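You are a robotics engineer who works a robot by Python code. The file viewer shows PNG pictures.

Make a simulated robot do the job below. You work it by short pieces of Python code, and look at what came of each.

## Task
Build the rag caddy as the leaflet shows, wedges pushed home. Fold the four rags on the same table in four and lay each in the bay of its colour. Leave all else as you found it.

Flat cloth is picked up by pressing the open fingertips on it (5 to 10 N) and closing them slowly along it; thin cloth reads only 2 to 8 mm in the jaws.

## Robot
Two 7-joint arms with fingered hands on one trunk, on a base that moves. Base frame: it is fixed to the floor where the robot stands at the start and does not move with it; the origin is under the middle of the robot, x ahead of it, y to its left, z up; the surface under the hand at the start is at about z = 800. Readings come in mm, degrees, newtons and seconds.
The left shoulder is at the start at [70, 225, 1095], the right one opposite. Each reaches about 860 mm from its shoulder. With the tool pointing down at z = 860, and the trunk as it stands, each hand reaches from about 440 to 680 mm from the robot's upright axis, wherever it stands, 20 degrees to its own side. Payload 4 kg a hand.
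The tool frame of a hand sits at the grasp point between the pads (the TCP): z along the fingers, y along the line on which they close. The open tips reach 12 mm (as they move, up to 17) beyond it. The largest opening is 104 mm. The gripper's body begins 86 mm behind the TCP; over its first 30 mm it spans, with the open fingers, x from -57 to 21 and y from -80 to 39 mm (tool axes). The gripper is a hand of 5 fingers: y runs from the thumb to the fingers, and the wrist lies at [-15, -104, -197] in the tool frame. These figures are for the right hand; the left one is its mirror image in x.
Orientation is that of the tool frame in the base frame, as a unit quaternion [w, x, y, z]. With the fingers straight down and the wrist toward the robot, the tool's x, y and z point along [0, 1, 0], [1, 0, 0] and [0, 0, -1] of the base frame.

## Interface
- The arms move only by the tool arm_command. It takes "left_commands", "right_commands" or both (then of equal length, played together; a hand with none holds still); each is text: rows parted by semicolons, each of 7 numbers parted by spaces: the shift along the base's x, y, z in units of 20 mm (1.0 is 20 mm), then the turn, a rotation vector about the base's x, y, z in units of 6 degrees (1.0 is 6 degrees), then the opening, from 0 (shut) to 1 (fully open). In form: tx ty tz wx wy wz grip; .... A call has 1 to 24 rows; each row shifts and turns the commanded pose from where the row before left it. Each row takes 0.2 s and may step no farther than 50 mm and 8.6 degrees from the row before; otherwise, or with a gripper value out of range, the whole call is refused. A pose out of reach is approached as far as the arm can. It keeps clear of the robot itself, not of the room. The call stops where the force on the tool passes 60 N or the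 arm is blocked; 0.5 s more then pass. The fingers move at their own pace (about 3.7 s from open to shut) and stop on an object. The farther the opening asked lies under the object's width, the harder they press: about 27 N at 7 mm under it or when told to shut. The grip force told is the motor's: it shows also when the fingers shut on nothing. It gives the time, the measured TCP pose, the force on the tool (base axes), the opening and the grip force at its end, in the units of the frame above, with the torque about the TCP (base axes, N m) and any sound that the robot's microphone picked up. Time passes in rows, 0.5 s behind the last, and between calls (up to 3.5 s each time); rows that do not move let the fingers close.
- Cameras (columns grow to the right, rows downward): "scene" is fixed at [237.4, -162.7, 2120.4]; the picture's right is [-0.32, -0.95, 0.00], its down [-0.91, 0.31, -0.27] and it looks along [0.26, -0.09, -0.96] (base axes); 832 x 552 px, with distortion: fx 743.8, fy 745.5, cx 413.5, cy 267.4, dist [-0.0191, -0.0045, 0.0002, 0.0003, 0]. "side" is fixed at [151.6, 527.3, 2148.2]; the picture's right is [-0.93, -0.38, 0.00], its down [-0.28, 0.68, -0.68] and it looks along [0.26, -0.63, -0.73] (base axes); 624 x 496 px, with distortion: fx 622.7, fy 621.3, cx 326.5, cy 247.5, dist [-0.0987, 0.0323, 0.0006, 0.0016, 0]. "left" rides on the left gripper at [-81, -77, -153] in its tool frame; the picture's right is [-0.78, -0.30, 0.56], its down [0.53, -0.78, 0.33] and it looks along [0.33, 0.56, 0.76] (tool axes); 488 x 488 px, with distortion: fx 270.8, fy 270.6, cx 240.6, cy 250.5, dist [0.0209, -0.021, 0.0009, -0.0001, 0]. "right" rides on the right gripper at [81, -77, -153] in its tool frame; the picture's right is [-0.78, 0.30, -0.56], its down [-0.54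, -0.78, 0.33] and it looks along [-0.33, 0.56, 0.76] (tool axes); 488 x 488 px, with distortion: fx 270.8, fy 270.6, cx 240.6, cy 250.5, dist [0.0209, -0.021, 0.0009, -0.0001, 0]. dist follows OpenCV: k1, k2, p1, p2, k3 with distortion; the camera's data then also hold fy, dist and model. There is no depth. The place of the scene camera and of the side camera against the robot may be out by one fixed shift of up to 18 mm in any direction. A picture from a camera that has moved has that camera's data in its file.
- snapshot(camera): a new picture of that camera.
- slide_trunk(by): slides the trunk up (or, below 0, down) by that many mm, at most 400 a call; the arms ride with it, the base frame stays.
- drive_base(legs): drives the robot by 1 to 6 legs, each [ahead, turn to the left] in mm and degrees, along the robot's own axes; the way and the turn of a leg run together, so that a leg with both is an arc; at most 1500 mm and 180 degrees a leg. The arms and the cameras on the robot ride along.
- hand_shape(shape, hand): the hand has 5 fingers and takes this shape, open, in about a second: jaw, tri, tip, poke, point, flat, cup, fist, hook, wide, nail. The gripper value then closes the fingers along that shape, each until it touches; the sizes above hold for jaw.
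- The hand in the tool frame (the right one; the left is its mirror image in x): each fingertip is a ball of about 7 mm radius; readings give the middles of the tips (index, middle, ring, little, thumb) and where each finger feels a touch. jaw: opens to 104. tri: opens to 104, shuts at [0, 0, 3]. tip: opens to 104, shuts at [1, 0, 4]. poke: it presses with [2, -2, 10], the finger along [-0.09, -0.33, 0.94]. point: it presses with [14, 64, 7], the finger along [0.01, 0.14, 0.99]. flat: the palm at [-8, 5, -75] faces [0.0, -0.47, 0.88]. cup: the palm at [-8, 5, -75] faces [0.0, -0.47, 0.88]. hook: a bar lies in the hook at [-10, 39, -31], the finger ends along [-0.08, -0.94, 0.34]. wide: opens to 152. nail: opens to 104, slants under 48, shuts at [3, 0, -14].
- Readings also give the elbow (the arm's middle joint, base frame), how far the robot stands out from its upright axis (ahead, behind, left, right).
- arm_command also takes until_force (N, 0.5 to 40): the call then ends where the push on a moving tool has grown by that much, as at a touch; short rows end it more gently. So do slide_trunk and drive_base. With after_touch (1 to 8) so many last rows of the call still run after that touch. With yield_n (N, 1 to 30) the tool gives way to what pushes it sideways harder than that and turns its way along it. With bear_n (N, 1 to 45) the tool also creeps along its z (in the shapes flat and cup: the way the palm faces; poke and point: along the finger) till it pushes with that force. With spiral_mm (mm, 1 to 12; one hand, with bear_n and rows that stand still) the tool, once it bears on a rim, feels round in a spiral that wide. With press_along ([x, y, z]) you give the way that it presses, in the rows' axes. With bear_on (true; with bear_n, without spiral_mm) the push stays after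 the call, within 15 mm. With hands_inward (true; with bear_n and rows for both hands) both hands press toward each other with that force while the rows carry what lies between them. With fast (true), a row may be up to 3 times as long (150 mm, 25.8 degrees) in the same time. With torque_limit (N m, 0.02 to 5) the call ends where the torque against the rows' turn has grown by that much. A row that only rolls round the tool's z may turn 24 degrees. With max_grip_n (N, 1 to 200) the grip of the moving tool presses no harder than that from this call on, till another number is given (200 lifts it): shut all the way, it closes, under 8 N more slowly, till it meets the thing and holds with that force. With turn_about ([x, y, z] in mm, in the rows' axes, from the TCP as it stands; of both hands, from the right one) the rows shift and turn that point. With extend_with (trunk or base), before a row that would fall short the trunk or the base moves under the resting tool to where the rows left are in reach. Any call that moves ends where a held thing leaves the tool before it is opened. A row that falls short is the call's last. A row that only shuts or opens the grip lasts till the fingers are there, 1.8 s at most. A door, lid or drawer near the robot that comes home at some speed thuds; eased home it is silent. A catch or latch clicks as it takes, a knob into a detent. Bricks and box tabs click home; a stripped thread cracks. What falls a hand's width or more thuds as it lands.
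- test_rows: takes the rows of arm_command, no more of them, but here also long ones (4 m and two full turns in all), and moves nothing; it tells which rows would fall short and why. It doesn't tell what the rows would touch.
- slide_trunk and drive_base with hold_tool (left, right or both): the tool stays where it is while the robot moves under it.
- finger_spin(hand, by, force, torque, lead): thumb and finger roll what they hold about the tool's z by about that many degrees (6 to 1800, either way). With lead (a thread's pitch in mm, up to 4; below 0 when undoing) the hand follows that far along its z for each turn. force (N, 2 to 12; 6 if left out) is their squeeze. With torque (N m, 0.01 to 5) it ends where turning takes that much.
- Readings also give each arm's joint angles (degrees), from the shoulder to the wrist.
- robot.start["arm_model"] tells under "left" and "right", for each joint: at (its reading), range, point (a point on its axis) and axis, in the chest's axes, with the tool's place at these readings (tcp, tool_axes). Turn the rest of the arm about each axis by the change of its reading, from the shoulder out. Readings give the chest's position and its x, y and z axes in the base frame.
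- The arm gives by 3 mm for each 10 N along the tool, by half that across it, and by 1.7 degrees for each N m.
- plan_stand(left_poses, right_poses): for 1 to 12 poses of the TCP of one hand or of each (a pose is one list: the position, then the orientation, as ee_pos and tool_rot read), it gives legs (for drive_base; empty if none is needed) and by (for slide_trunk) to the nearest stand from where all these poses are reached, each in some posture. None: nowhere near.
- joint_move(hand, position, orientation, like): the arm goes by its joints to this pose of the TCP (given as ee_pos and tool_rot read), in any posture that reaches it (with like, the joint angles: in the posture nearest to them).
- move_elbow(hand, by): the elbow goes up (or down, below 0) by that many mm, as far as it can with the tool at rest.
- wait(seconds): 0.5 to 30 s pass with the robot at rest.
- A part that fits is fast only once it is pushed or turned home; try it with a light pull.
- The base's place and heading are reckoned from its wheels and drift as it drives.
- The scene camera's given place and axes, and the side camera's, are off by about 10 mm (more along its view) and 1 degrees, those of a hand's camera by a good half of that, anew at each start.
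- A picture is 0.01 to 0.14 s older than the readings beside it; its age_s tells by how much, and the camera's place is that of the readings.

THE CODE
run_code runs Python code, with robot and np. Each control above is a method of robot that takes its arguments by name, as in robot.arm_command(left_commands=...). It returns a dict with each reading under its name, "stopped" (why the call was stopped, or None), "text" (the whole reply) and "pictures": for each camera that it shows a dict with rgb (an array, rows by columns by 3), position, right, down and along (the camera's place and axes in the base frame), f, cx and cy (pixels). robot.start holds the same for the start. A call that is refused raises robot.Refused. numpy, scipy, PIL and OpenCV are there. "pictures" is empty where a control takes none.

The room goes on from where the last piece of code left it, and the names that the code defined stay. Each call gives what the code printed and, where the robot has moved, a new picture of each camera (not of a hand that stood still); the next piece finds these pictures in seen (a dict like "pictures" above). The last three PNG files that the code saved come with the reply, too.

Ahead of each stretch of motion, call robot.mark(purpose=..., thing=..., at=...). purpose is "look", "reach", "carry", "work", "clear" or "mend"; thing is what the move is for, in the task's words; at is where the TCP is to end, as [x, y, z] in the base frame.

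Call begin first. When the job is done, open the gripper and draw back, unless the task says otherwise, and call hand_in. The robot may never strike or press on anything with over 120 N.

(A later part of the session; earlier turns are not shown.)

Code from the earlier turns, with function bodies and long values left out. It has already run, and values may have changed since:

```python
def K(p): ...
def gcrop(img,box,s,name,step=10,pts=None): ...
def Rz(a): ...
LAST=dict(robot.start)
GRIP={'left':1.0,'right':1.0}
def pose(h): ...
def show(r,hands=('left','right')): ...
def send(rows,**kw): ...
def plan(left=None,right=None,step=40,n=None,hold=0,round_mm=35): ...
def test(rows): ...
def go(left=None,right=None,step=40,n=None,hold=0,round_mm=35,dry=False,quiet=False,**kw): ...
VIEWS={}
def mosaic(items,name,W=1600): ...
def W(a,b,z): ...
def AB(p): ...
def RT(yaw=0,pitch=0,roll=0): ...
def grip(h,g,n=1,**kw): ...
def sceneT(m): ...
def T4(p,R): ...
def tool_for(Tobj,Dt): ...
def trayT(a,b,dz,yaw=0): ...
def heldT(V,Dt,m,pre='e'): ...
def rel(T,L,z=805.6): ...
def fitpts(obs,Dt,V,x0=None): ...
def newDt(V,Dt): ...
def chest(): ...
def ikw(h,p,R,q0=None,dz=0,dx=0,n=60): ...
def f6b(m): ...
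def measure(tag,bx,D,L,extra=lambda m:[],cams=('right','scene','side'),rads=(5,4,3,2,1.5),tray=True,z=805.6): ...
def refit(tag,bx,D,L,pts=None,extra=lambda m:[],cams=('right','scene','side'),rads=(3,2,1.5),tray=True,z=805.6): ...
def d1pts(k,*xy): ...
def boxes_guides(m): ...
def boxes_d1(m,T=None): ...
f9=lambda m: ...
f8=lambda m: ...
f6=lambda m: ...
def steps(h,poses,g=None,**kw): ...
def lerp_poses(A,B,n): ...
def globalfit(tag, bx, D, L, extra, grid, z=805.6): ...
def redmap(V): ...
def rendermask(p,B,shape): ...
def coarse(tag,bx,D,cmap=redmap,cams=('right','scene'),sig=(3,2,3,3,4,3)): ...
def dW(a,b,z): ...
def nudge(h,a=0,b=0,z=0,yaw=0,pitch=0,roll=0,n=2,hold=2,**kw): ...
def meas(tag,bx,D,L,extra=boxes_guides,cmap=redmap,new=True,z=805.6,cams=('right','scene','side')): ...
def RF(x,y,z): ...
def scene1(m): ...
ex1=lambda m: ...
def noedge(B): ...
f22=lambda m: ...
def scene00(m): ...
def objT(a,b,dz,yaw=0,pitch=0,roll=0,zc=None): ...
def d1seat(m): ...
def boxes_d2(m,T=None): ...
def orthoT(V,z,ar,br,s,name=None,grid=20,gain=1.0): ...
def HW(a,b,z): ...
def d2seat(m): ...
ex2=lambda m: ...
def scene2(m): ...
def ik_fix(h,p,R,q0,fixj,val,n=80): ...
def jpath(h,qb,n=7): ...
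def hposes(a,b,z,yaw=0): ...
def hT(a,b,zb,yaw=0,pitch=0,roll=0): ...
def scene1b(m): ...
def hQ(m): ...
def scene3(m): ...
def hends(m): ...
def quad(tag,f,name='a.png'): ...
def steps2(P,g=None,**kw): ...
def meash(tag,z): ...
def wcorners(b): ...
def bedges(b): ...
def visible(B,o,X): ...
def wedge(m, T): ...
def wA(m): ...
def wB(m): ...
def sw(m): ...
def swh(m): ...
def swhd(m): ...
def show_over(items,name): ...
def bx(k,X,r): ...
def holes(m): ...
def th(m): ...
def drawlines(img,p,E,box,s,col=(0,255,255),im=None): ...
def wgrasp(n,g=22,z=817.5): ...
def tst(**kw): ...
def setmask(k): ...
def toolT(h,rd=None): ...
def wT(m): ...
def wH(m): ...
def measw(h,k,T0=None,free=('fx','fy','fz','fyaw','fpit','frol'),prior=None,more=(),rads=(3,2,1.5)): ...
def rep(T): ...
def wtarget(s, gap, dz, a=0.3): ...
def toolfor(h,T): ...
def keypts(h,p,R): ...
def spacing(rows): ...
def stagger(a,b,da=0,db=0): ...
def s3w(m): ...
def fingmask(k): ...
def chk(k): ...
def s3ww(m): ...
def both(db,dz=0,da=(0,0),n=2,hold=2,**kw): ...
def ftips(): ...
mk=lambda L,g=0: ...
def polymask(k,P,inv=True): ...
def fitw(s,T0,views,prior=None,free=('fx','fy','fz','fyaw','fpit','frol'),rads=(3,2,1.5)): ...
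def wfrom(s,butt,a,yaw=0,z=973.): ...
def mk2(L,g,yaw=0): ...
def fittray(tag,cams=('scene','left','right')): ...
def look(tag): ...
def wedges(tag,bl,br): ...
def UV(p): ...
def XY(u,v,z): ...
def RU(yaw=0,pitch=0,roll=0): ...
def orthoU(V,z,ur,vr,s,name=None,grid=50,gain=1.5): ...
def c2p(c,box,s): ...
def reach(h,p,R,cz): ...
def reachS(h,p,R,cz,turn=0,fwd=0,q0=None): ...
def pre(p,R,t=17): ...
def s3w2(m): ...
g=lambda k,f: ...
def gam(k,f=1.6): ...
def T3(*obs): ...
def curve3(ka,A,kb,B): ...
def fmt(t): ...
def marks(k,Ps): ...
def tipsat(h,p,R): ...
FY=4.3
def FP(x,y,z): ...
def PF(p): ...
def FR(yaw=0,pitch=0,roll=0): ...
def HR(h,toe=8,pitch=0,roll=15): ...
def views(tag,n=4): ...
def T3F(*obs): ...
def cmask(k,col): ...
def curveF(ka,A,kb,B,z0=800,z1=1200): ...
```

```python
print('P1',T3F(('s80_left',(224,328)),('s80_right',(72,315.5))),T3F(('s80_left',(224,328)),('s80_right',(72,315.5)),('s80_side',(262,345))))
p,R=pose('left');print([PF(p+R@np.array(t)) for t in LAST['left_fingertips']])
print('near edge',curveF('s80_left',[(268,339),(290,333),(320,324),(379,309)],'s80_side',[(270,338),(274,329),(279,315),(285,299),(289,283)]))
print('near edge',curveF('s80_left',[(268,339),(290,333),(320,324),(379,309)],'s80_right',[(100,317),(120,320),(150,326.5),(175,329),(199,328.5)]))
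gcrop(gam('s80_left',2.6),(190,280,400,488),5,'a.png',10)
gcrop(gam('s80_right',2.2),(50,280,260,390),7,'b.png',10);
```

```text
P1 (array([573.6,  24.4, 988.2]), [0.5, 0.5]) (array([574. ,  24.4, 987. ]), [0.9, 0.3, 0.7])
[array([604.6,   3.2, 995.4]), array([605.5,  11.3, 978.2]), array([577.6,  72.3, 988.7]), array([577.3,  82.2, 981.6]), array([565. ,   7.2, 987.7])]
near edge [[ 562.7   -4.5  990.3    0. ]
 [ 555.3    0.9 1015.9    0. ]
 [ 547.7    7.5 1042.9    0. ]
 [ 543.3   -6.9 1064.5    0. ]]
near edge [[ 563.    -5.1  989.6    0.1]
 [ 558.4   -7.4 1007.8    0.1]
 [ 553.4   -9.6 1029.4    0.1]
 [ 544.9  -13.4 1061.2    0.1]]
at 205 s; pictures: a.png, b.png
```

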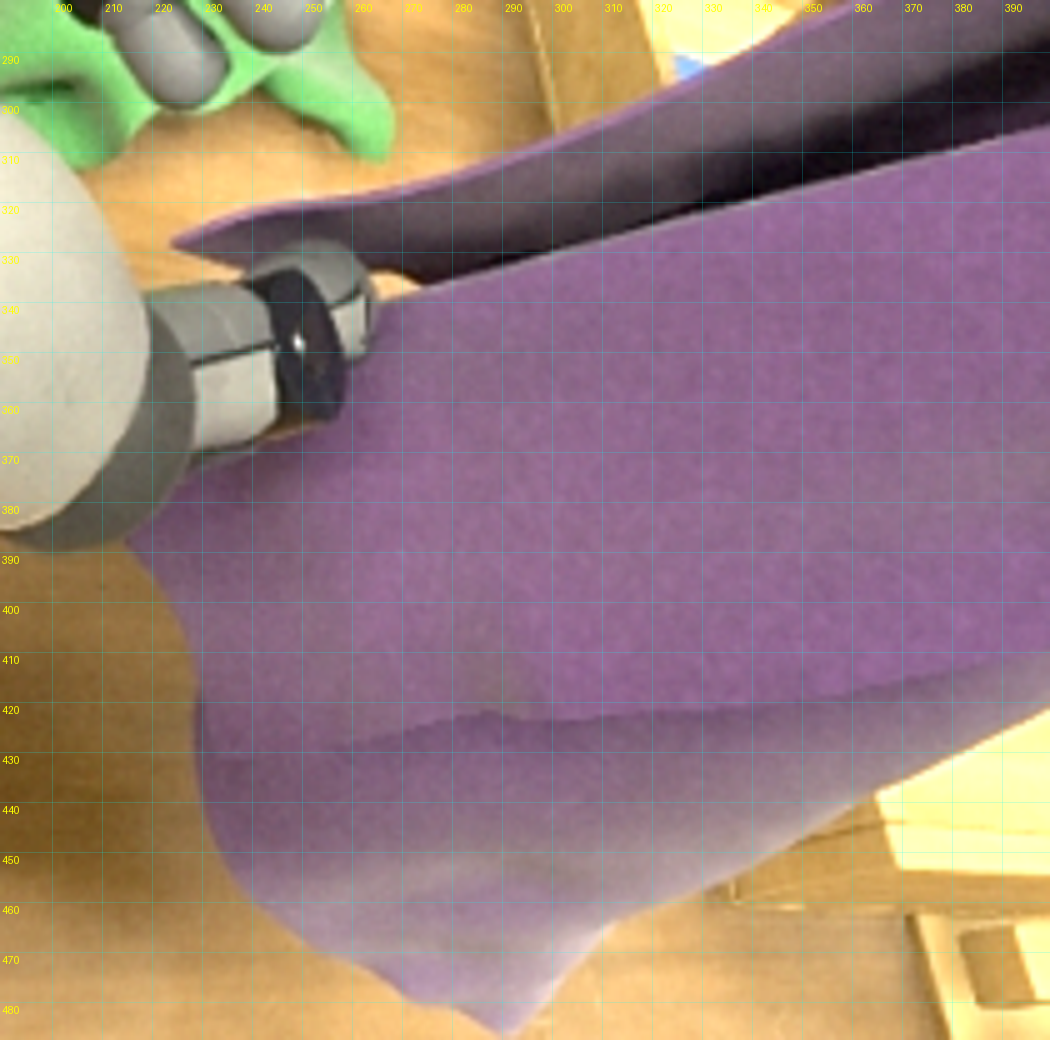

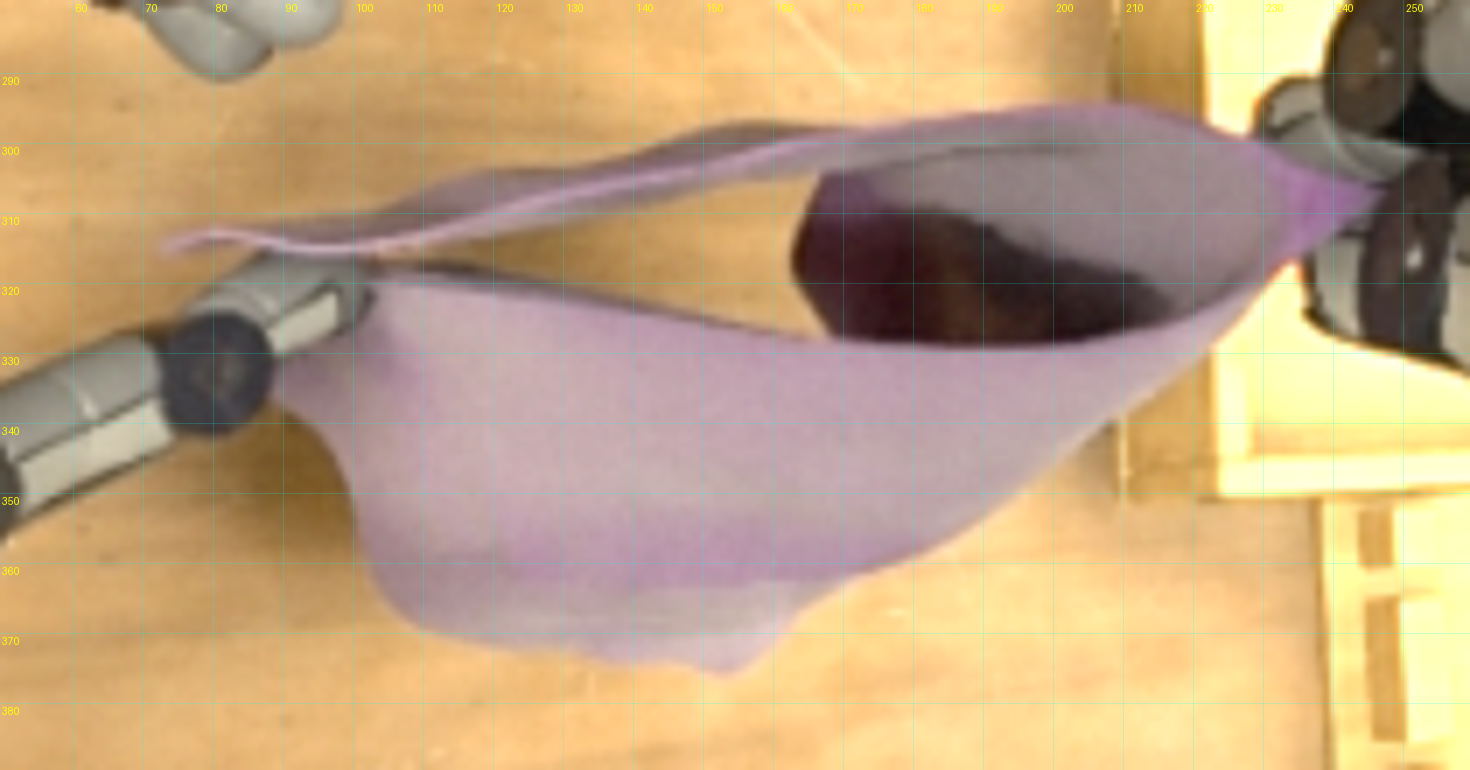

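```python
p,R=pose('left');d=Rz(FY)@np.array([8,2,1.])
r=send({'left':[list(d/20)+[0,0,0,.24],list(d/20)+[0,0,0,0],[0]*7,[0]*7]});show(r,['left'])
views('s81',8)
mosaic([(gam('s81_left',2.4),(200,220,380,400),4.4),(gam('s81_right',2.2),(0,230,200,400),4.0),(gam('s81_side',2),(225,275,315,385),6)],'a.png')
```

```text
t 206.5 stopped: None
  left [577.8, -150.5, 991.0] ypr [  4.5   0.2 -65.6] F [-4.3, -0.3, 0.3] M [-0.18, 0.11, 0.68] w 0.0 gf 0.0 q [ 72.  45. -82. 101.  59. -18.  94.] el [251.0, 257.0, 1078.0]
  > left_mean force: [-4.11, -0.24, 0.16]
  > right_mean force: [-3.1, -1.81, -0.61]
  > left joints allow a turn about the tool's z of: [320.0, -170.0]
at 226 s; pictures: scene, left, side, a.png
```

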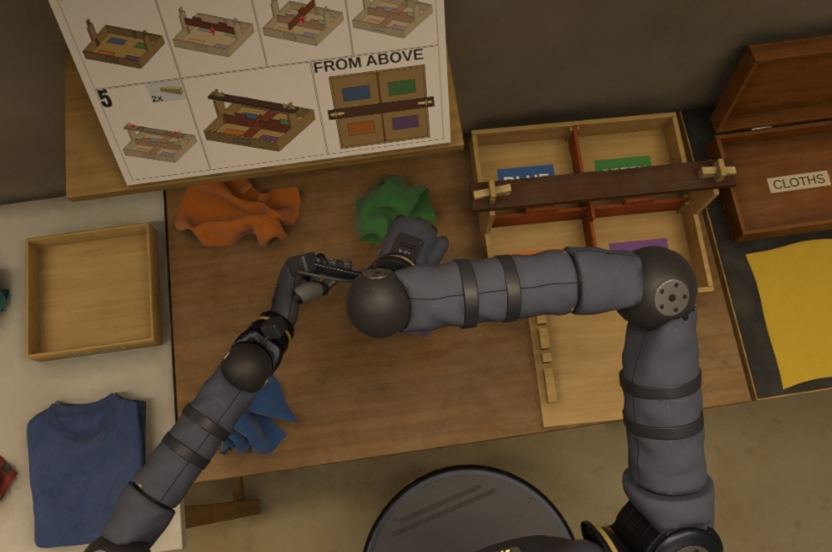

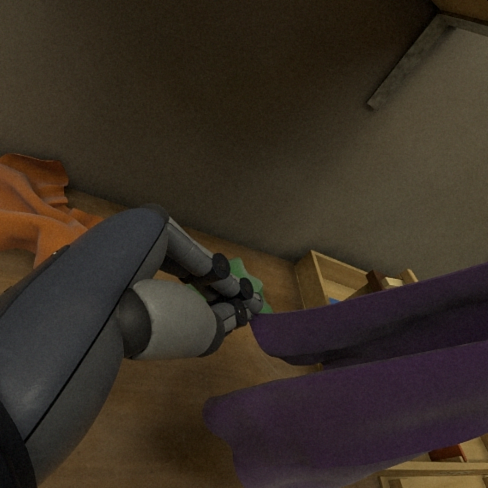

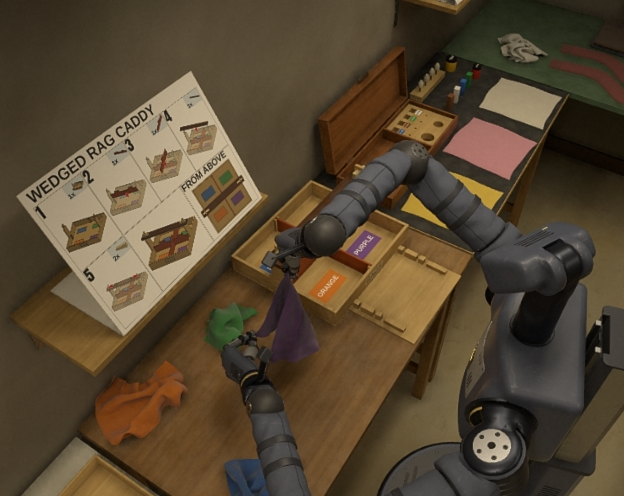

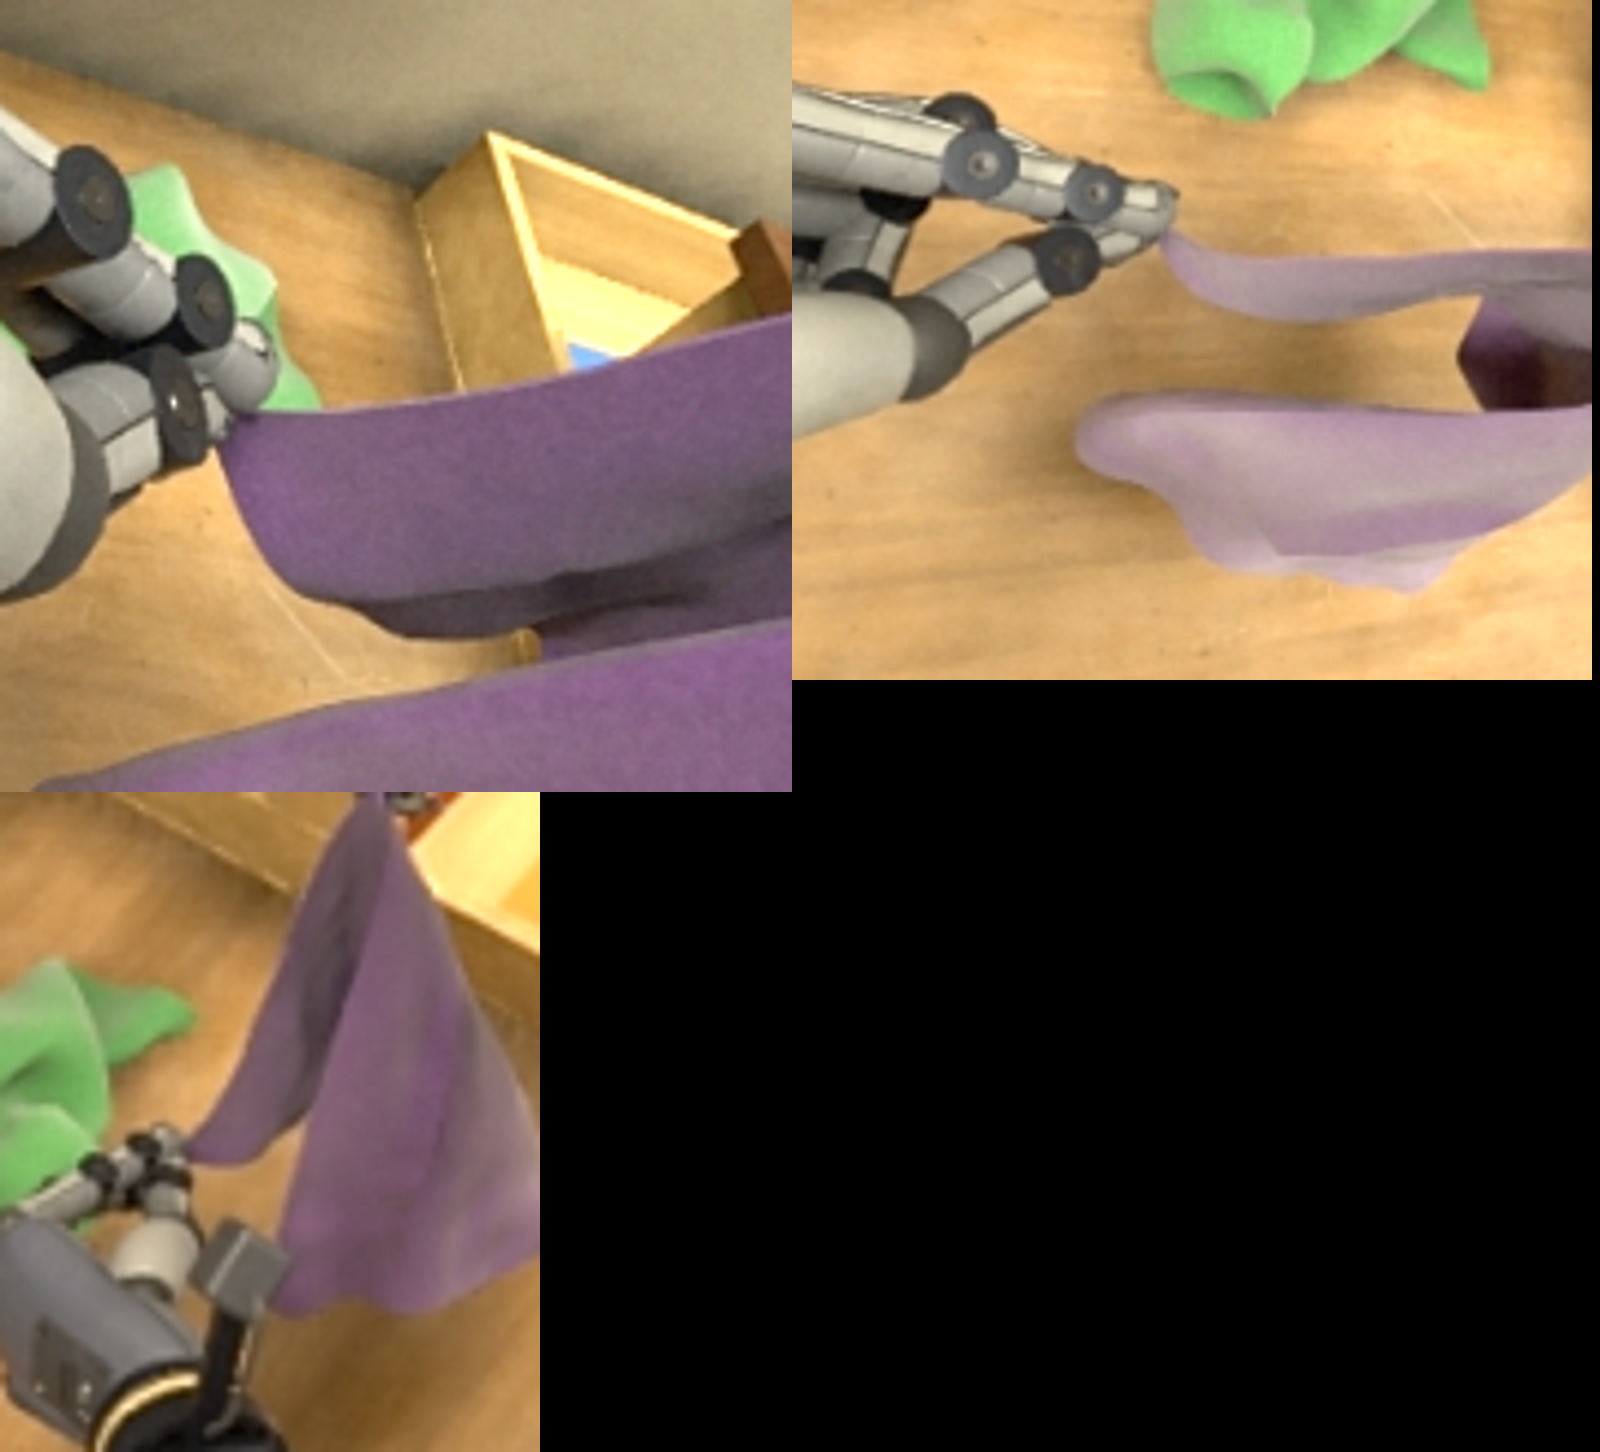

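```python
import inspect
views('s82',1)
print(GRIP)
```

```text
{'left': 0, 'right': 0.0}
at 230 s; pictures: none, as the robot has not moved
```

```python
show(dict(LAST,text=''))
print([k for k in LAST])
mosaic([(VIEWS['s82_left']['rgb'],(0,0,488,488),1.6),(VIEWS['s82_right']['rgb'],(0,0,488,488),1.6)],'a.png')
mosaic([(VIEWS['s82_scene']['rgb'],(0,0,832,552),1.9)],'b.png')
mosaic([(VIEWS['s82_side']['rgb'],(0,0,624,496),2.2)],'c.png')
```

```text
t 206.5 stopped: None
  left [577.8, -150.5, 991.0] ypr [  4.5   0.2 -65.6] F [-4.3, -0.3, 0.3] M [-0.18, 0.11, 0.68] w 0.0 gf 0.0 q [ 72.  45. -82. 101.  59. -18.  94.] el [251.0, 257.0, 1078.0]
  right [512.2, -229.3, 1159.7] ypr [-37.3  -0.1   0.1] F [-3.1, -1.9, -0.5] M [0.21, -0.39, 0.3] w 0.0 gf 26.8 q [ 120.   16.  -92.   90.   84. -111.  109.] el [349.0, -478.0, 1314.0]
['stopped', 'text', 'time', 'left_ee_pos', 'left_tool_rot', 'left_force', 'left_moment', 'left_width', 'left_finger_force', 'left_shape', 'left_fingertips', 'left_joint angles', 'left_elbow', 'right_ee_pos', 'right_tool_rot', 'right_force', 'right_moment', 'right_width', 'right_finger_force', 'right_shape', 'right_fingertips', 'right_joint angles', 'right_elbow', 'trunk travel left (down, up)', 'robot x, y, heading', 'stands out', 'chest position', 'chest axes', 'pictures', 'arm_model', "left joints allow a turn about the tool's z of", "right joints allow a turn about the tool's z of", 'right_touch', 'stopped in row 4 (right hand)', 'left_mean force', 'right_mean force', 'left_touch', 'stopped in row 9 (right hand)']
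at 230 s; pictures: a.png, b.png, c.png
```

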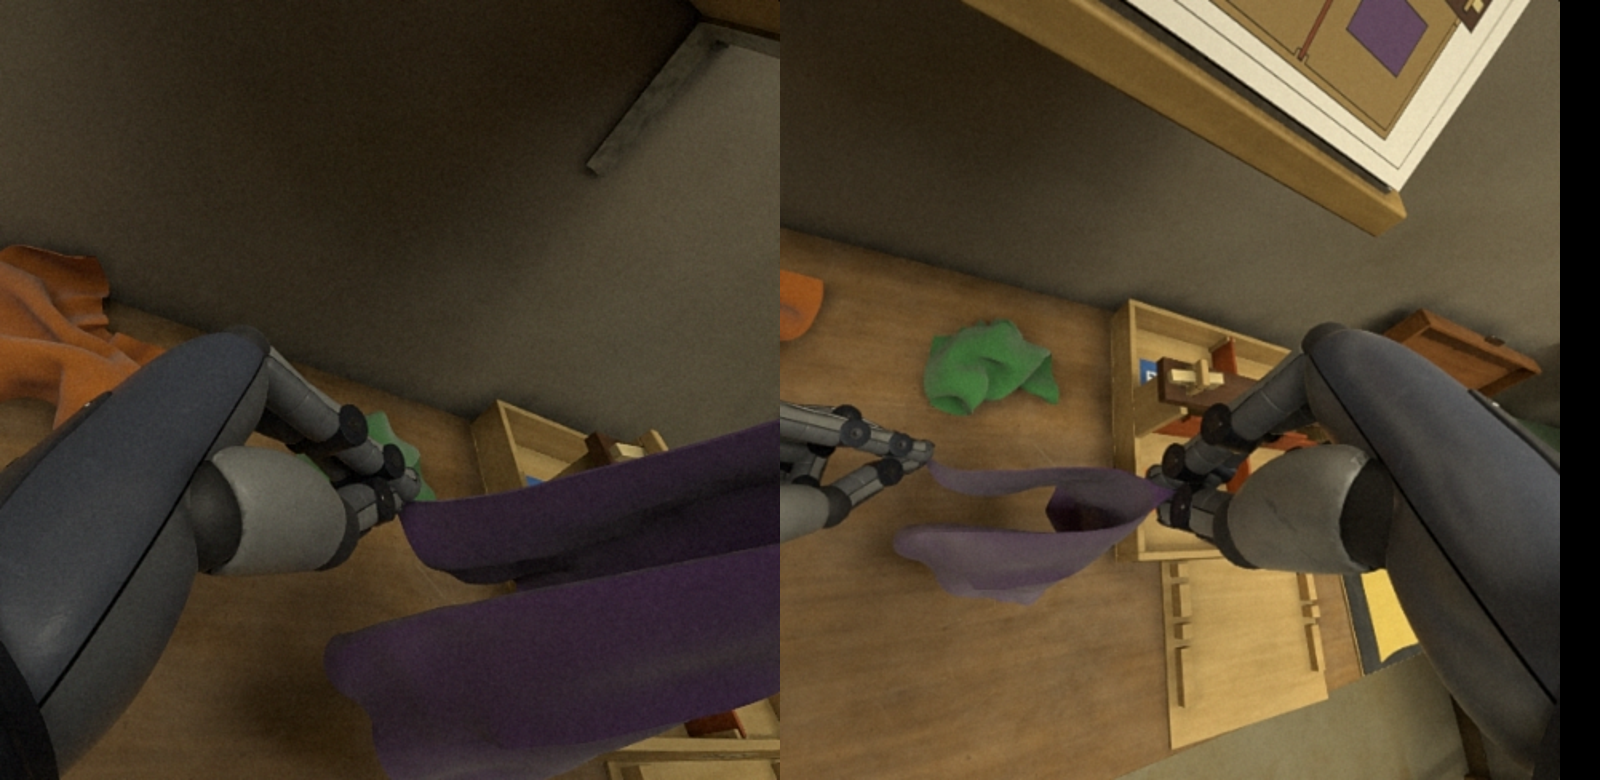

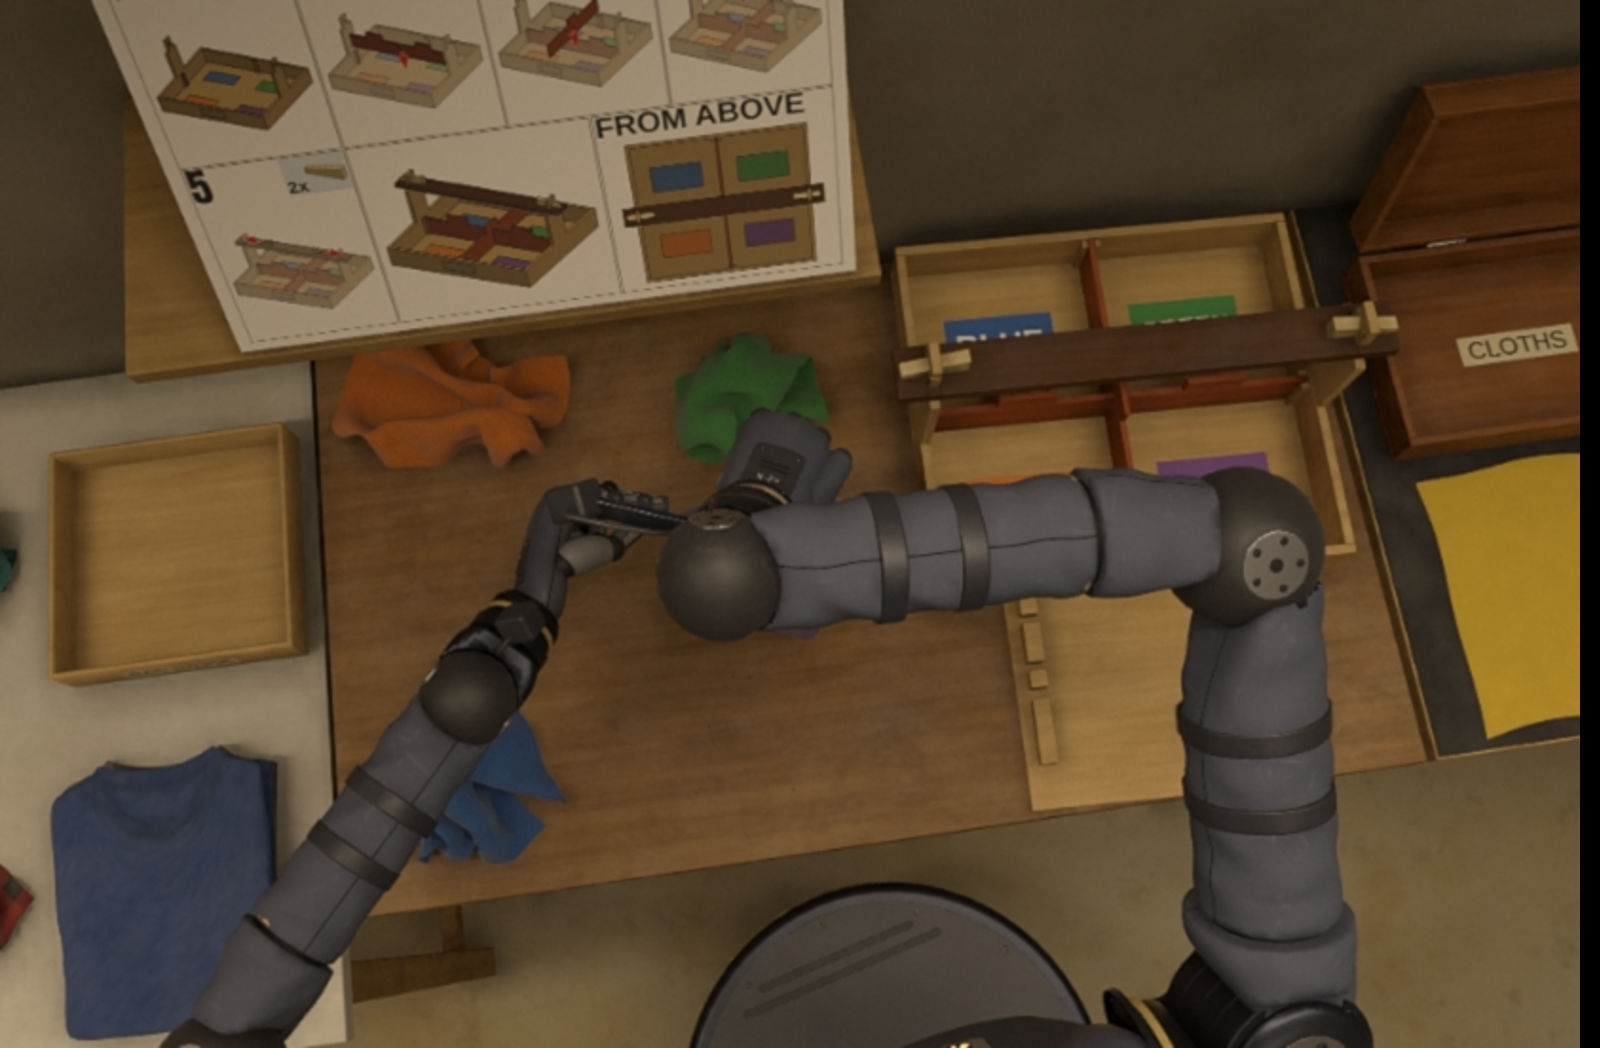

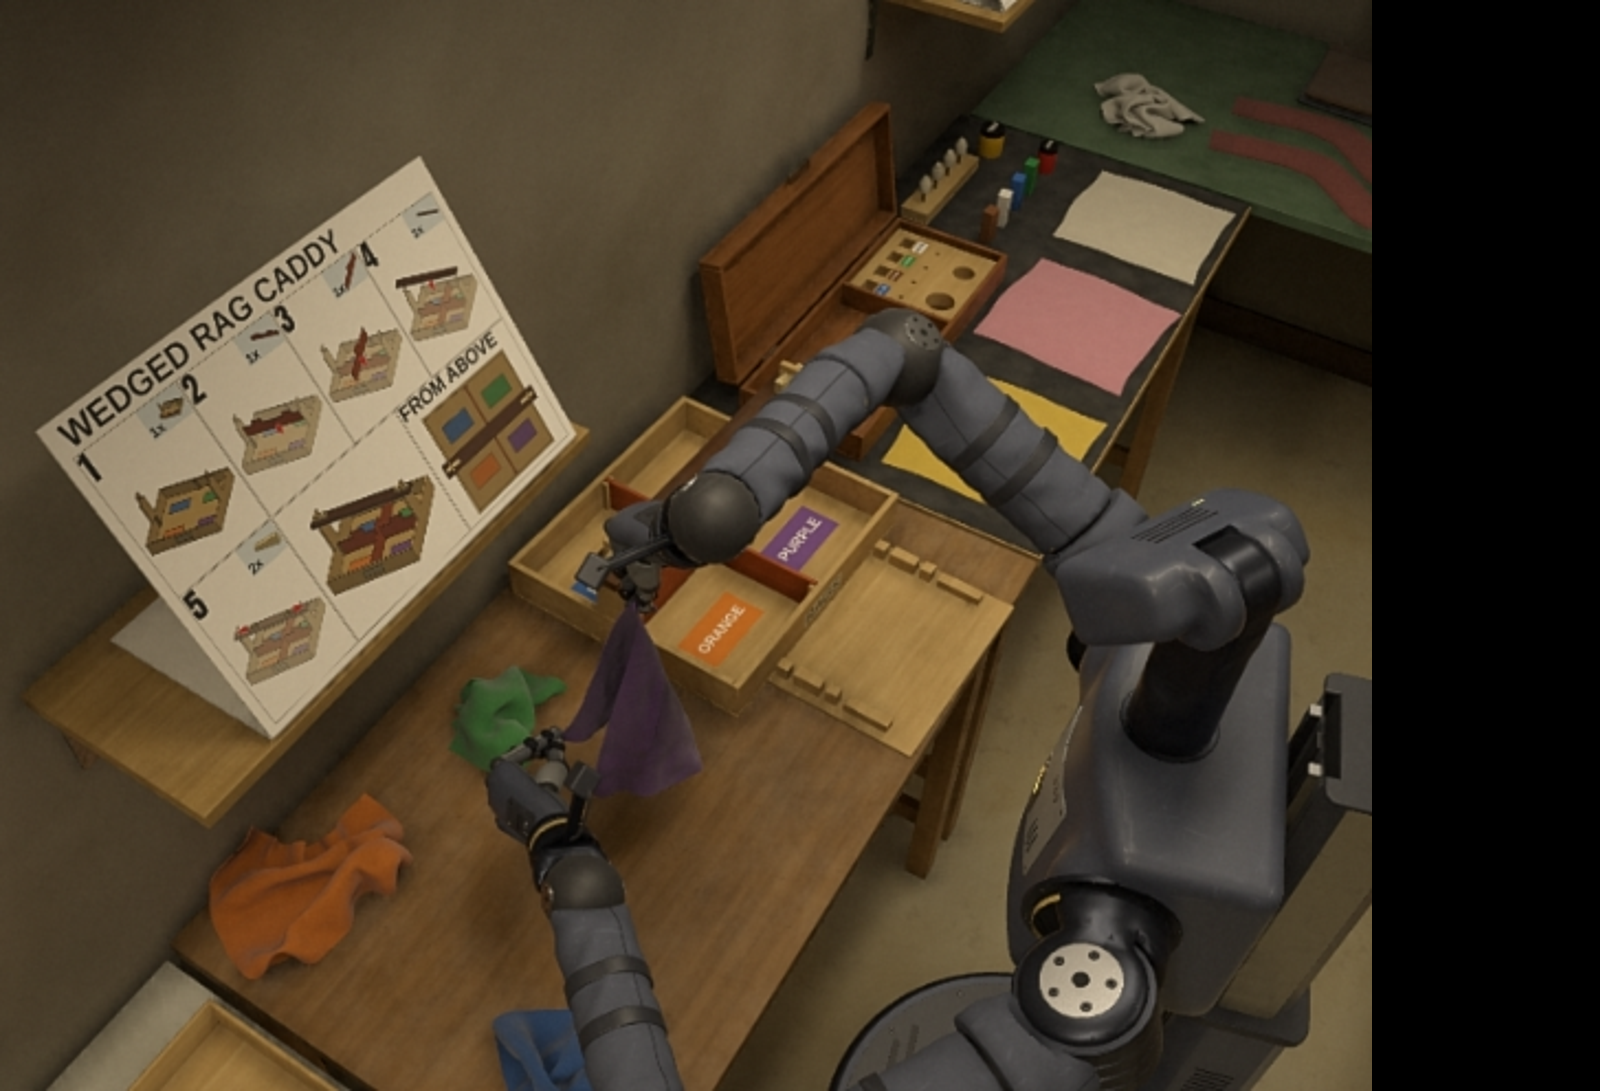

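```python
robot.mark(purpose='work',thing='purple rag',at=list(map(float,FP(585,42,1035))))
w=[(FP(585,42,1035),HR('left',2,0,55),0)]
rows=plan(left=w,step=20,hold=2); print(fmt(test(rows)))
r=send(rows); show(r,['left'])
views('s83',1)
mosaic([(VIEWS['s83_left']['rgb'],(0,0,488,488),1.6),(VIEWS['s83_right']['rgb'],(0,0,488,488),1.6)],'a.png')
```

```text
every row is in reach
t 232.4 stopped: None
  left [558.4, -123.2, 1035.2] ypr [  2.2  -0.  -55. ] F [-3.8, -2.9, 0.8] M [0.32, 0.04, 0.63] w 0.0 gf 3.4 q [ 86.  50. -88. 106.  74. -28.  82.] el [242.0, 275.0, 1137.0]
  > left_mean force: [-3.95, -2.52, 0.34]
  > right_mean force: [-2.36, -1.6, -0.52]
  > left joints allow a turn about the tool's z of: [10.0, -160.0]
at 233 s; pictures: scene, left, side, a.png
```

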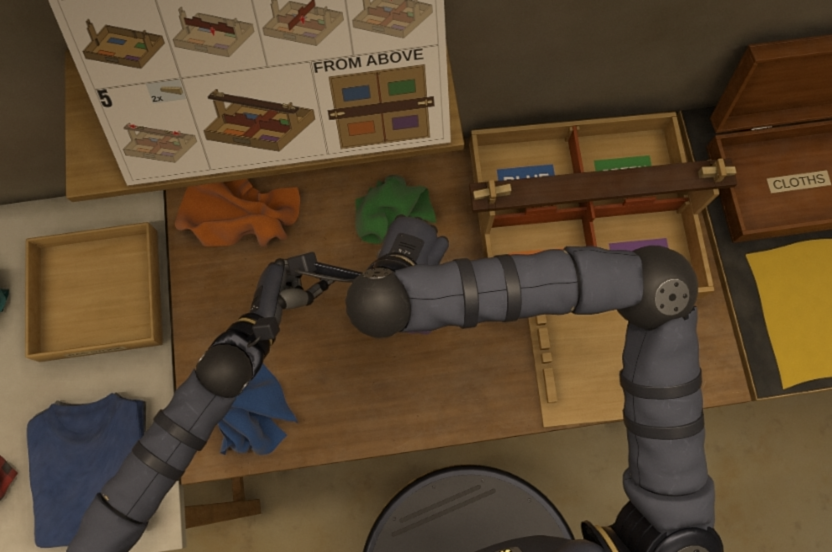

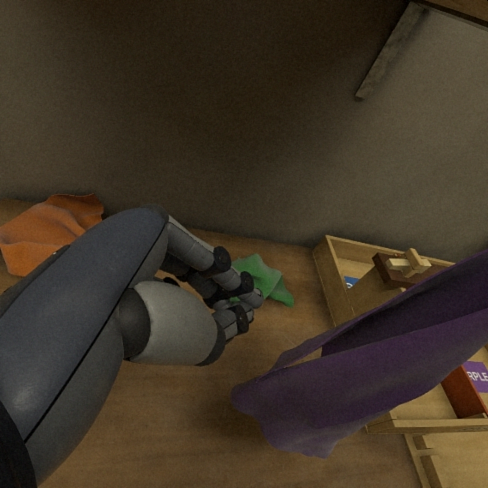

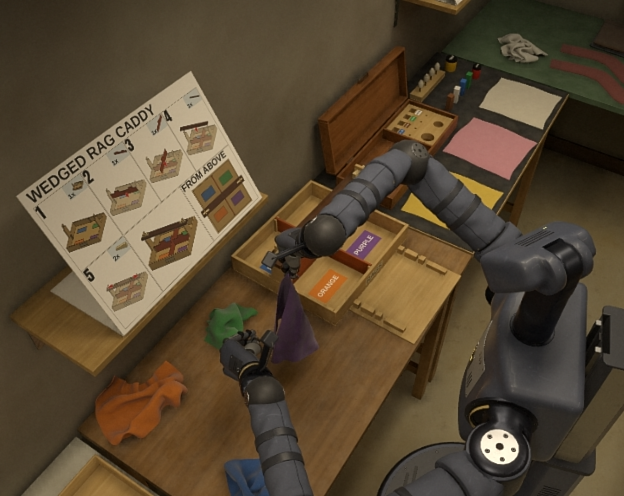

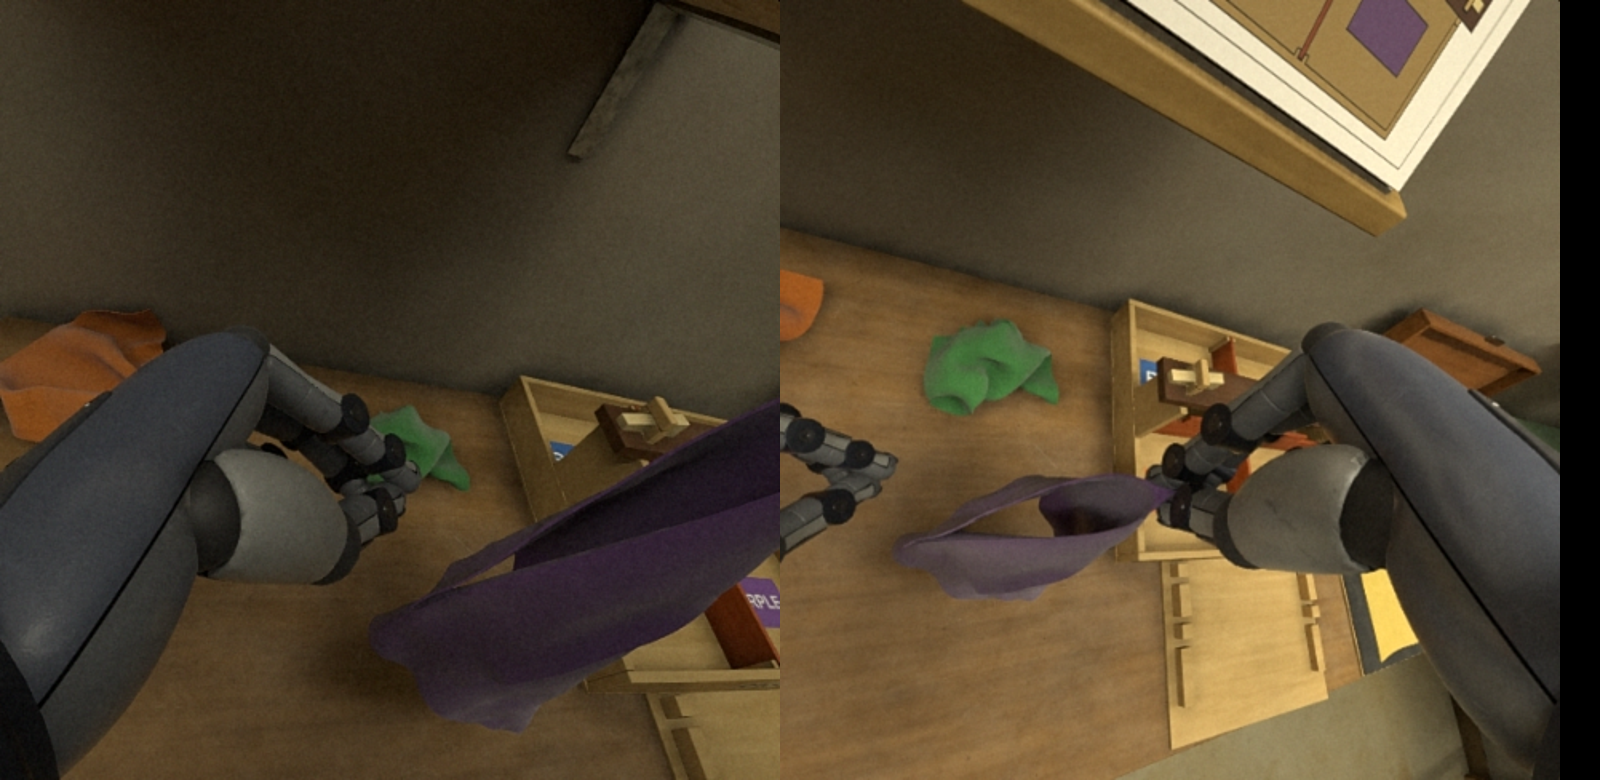

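```python
views('s84',6)
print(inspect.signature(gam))
gcrop(gam('s84_left',1.0) if False else VIEWS['s84_left']['rgb'],(200,230,488,488),5,'a.png',step=20)
gcrop(VIEWS['s84_right']['rgb'],(50,270,270,400),7,'b.png',step=20)
gcrop(VIEWS['s84_side']['rgb'],(240,260,340,380),10,'c.png',step=10)
```

```text
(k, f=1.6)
at 233 s; pictures: a.png, b.png, c.png
```

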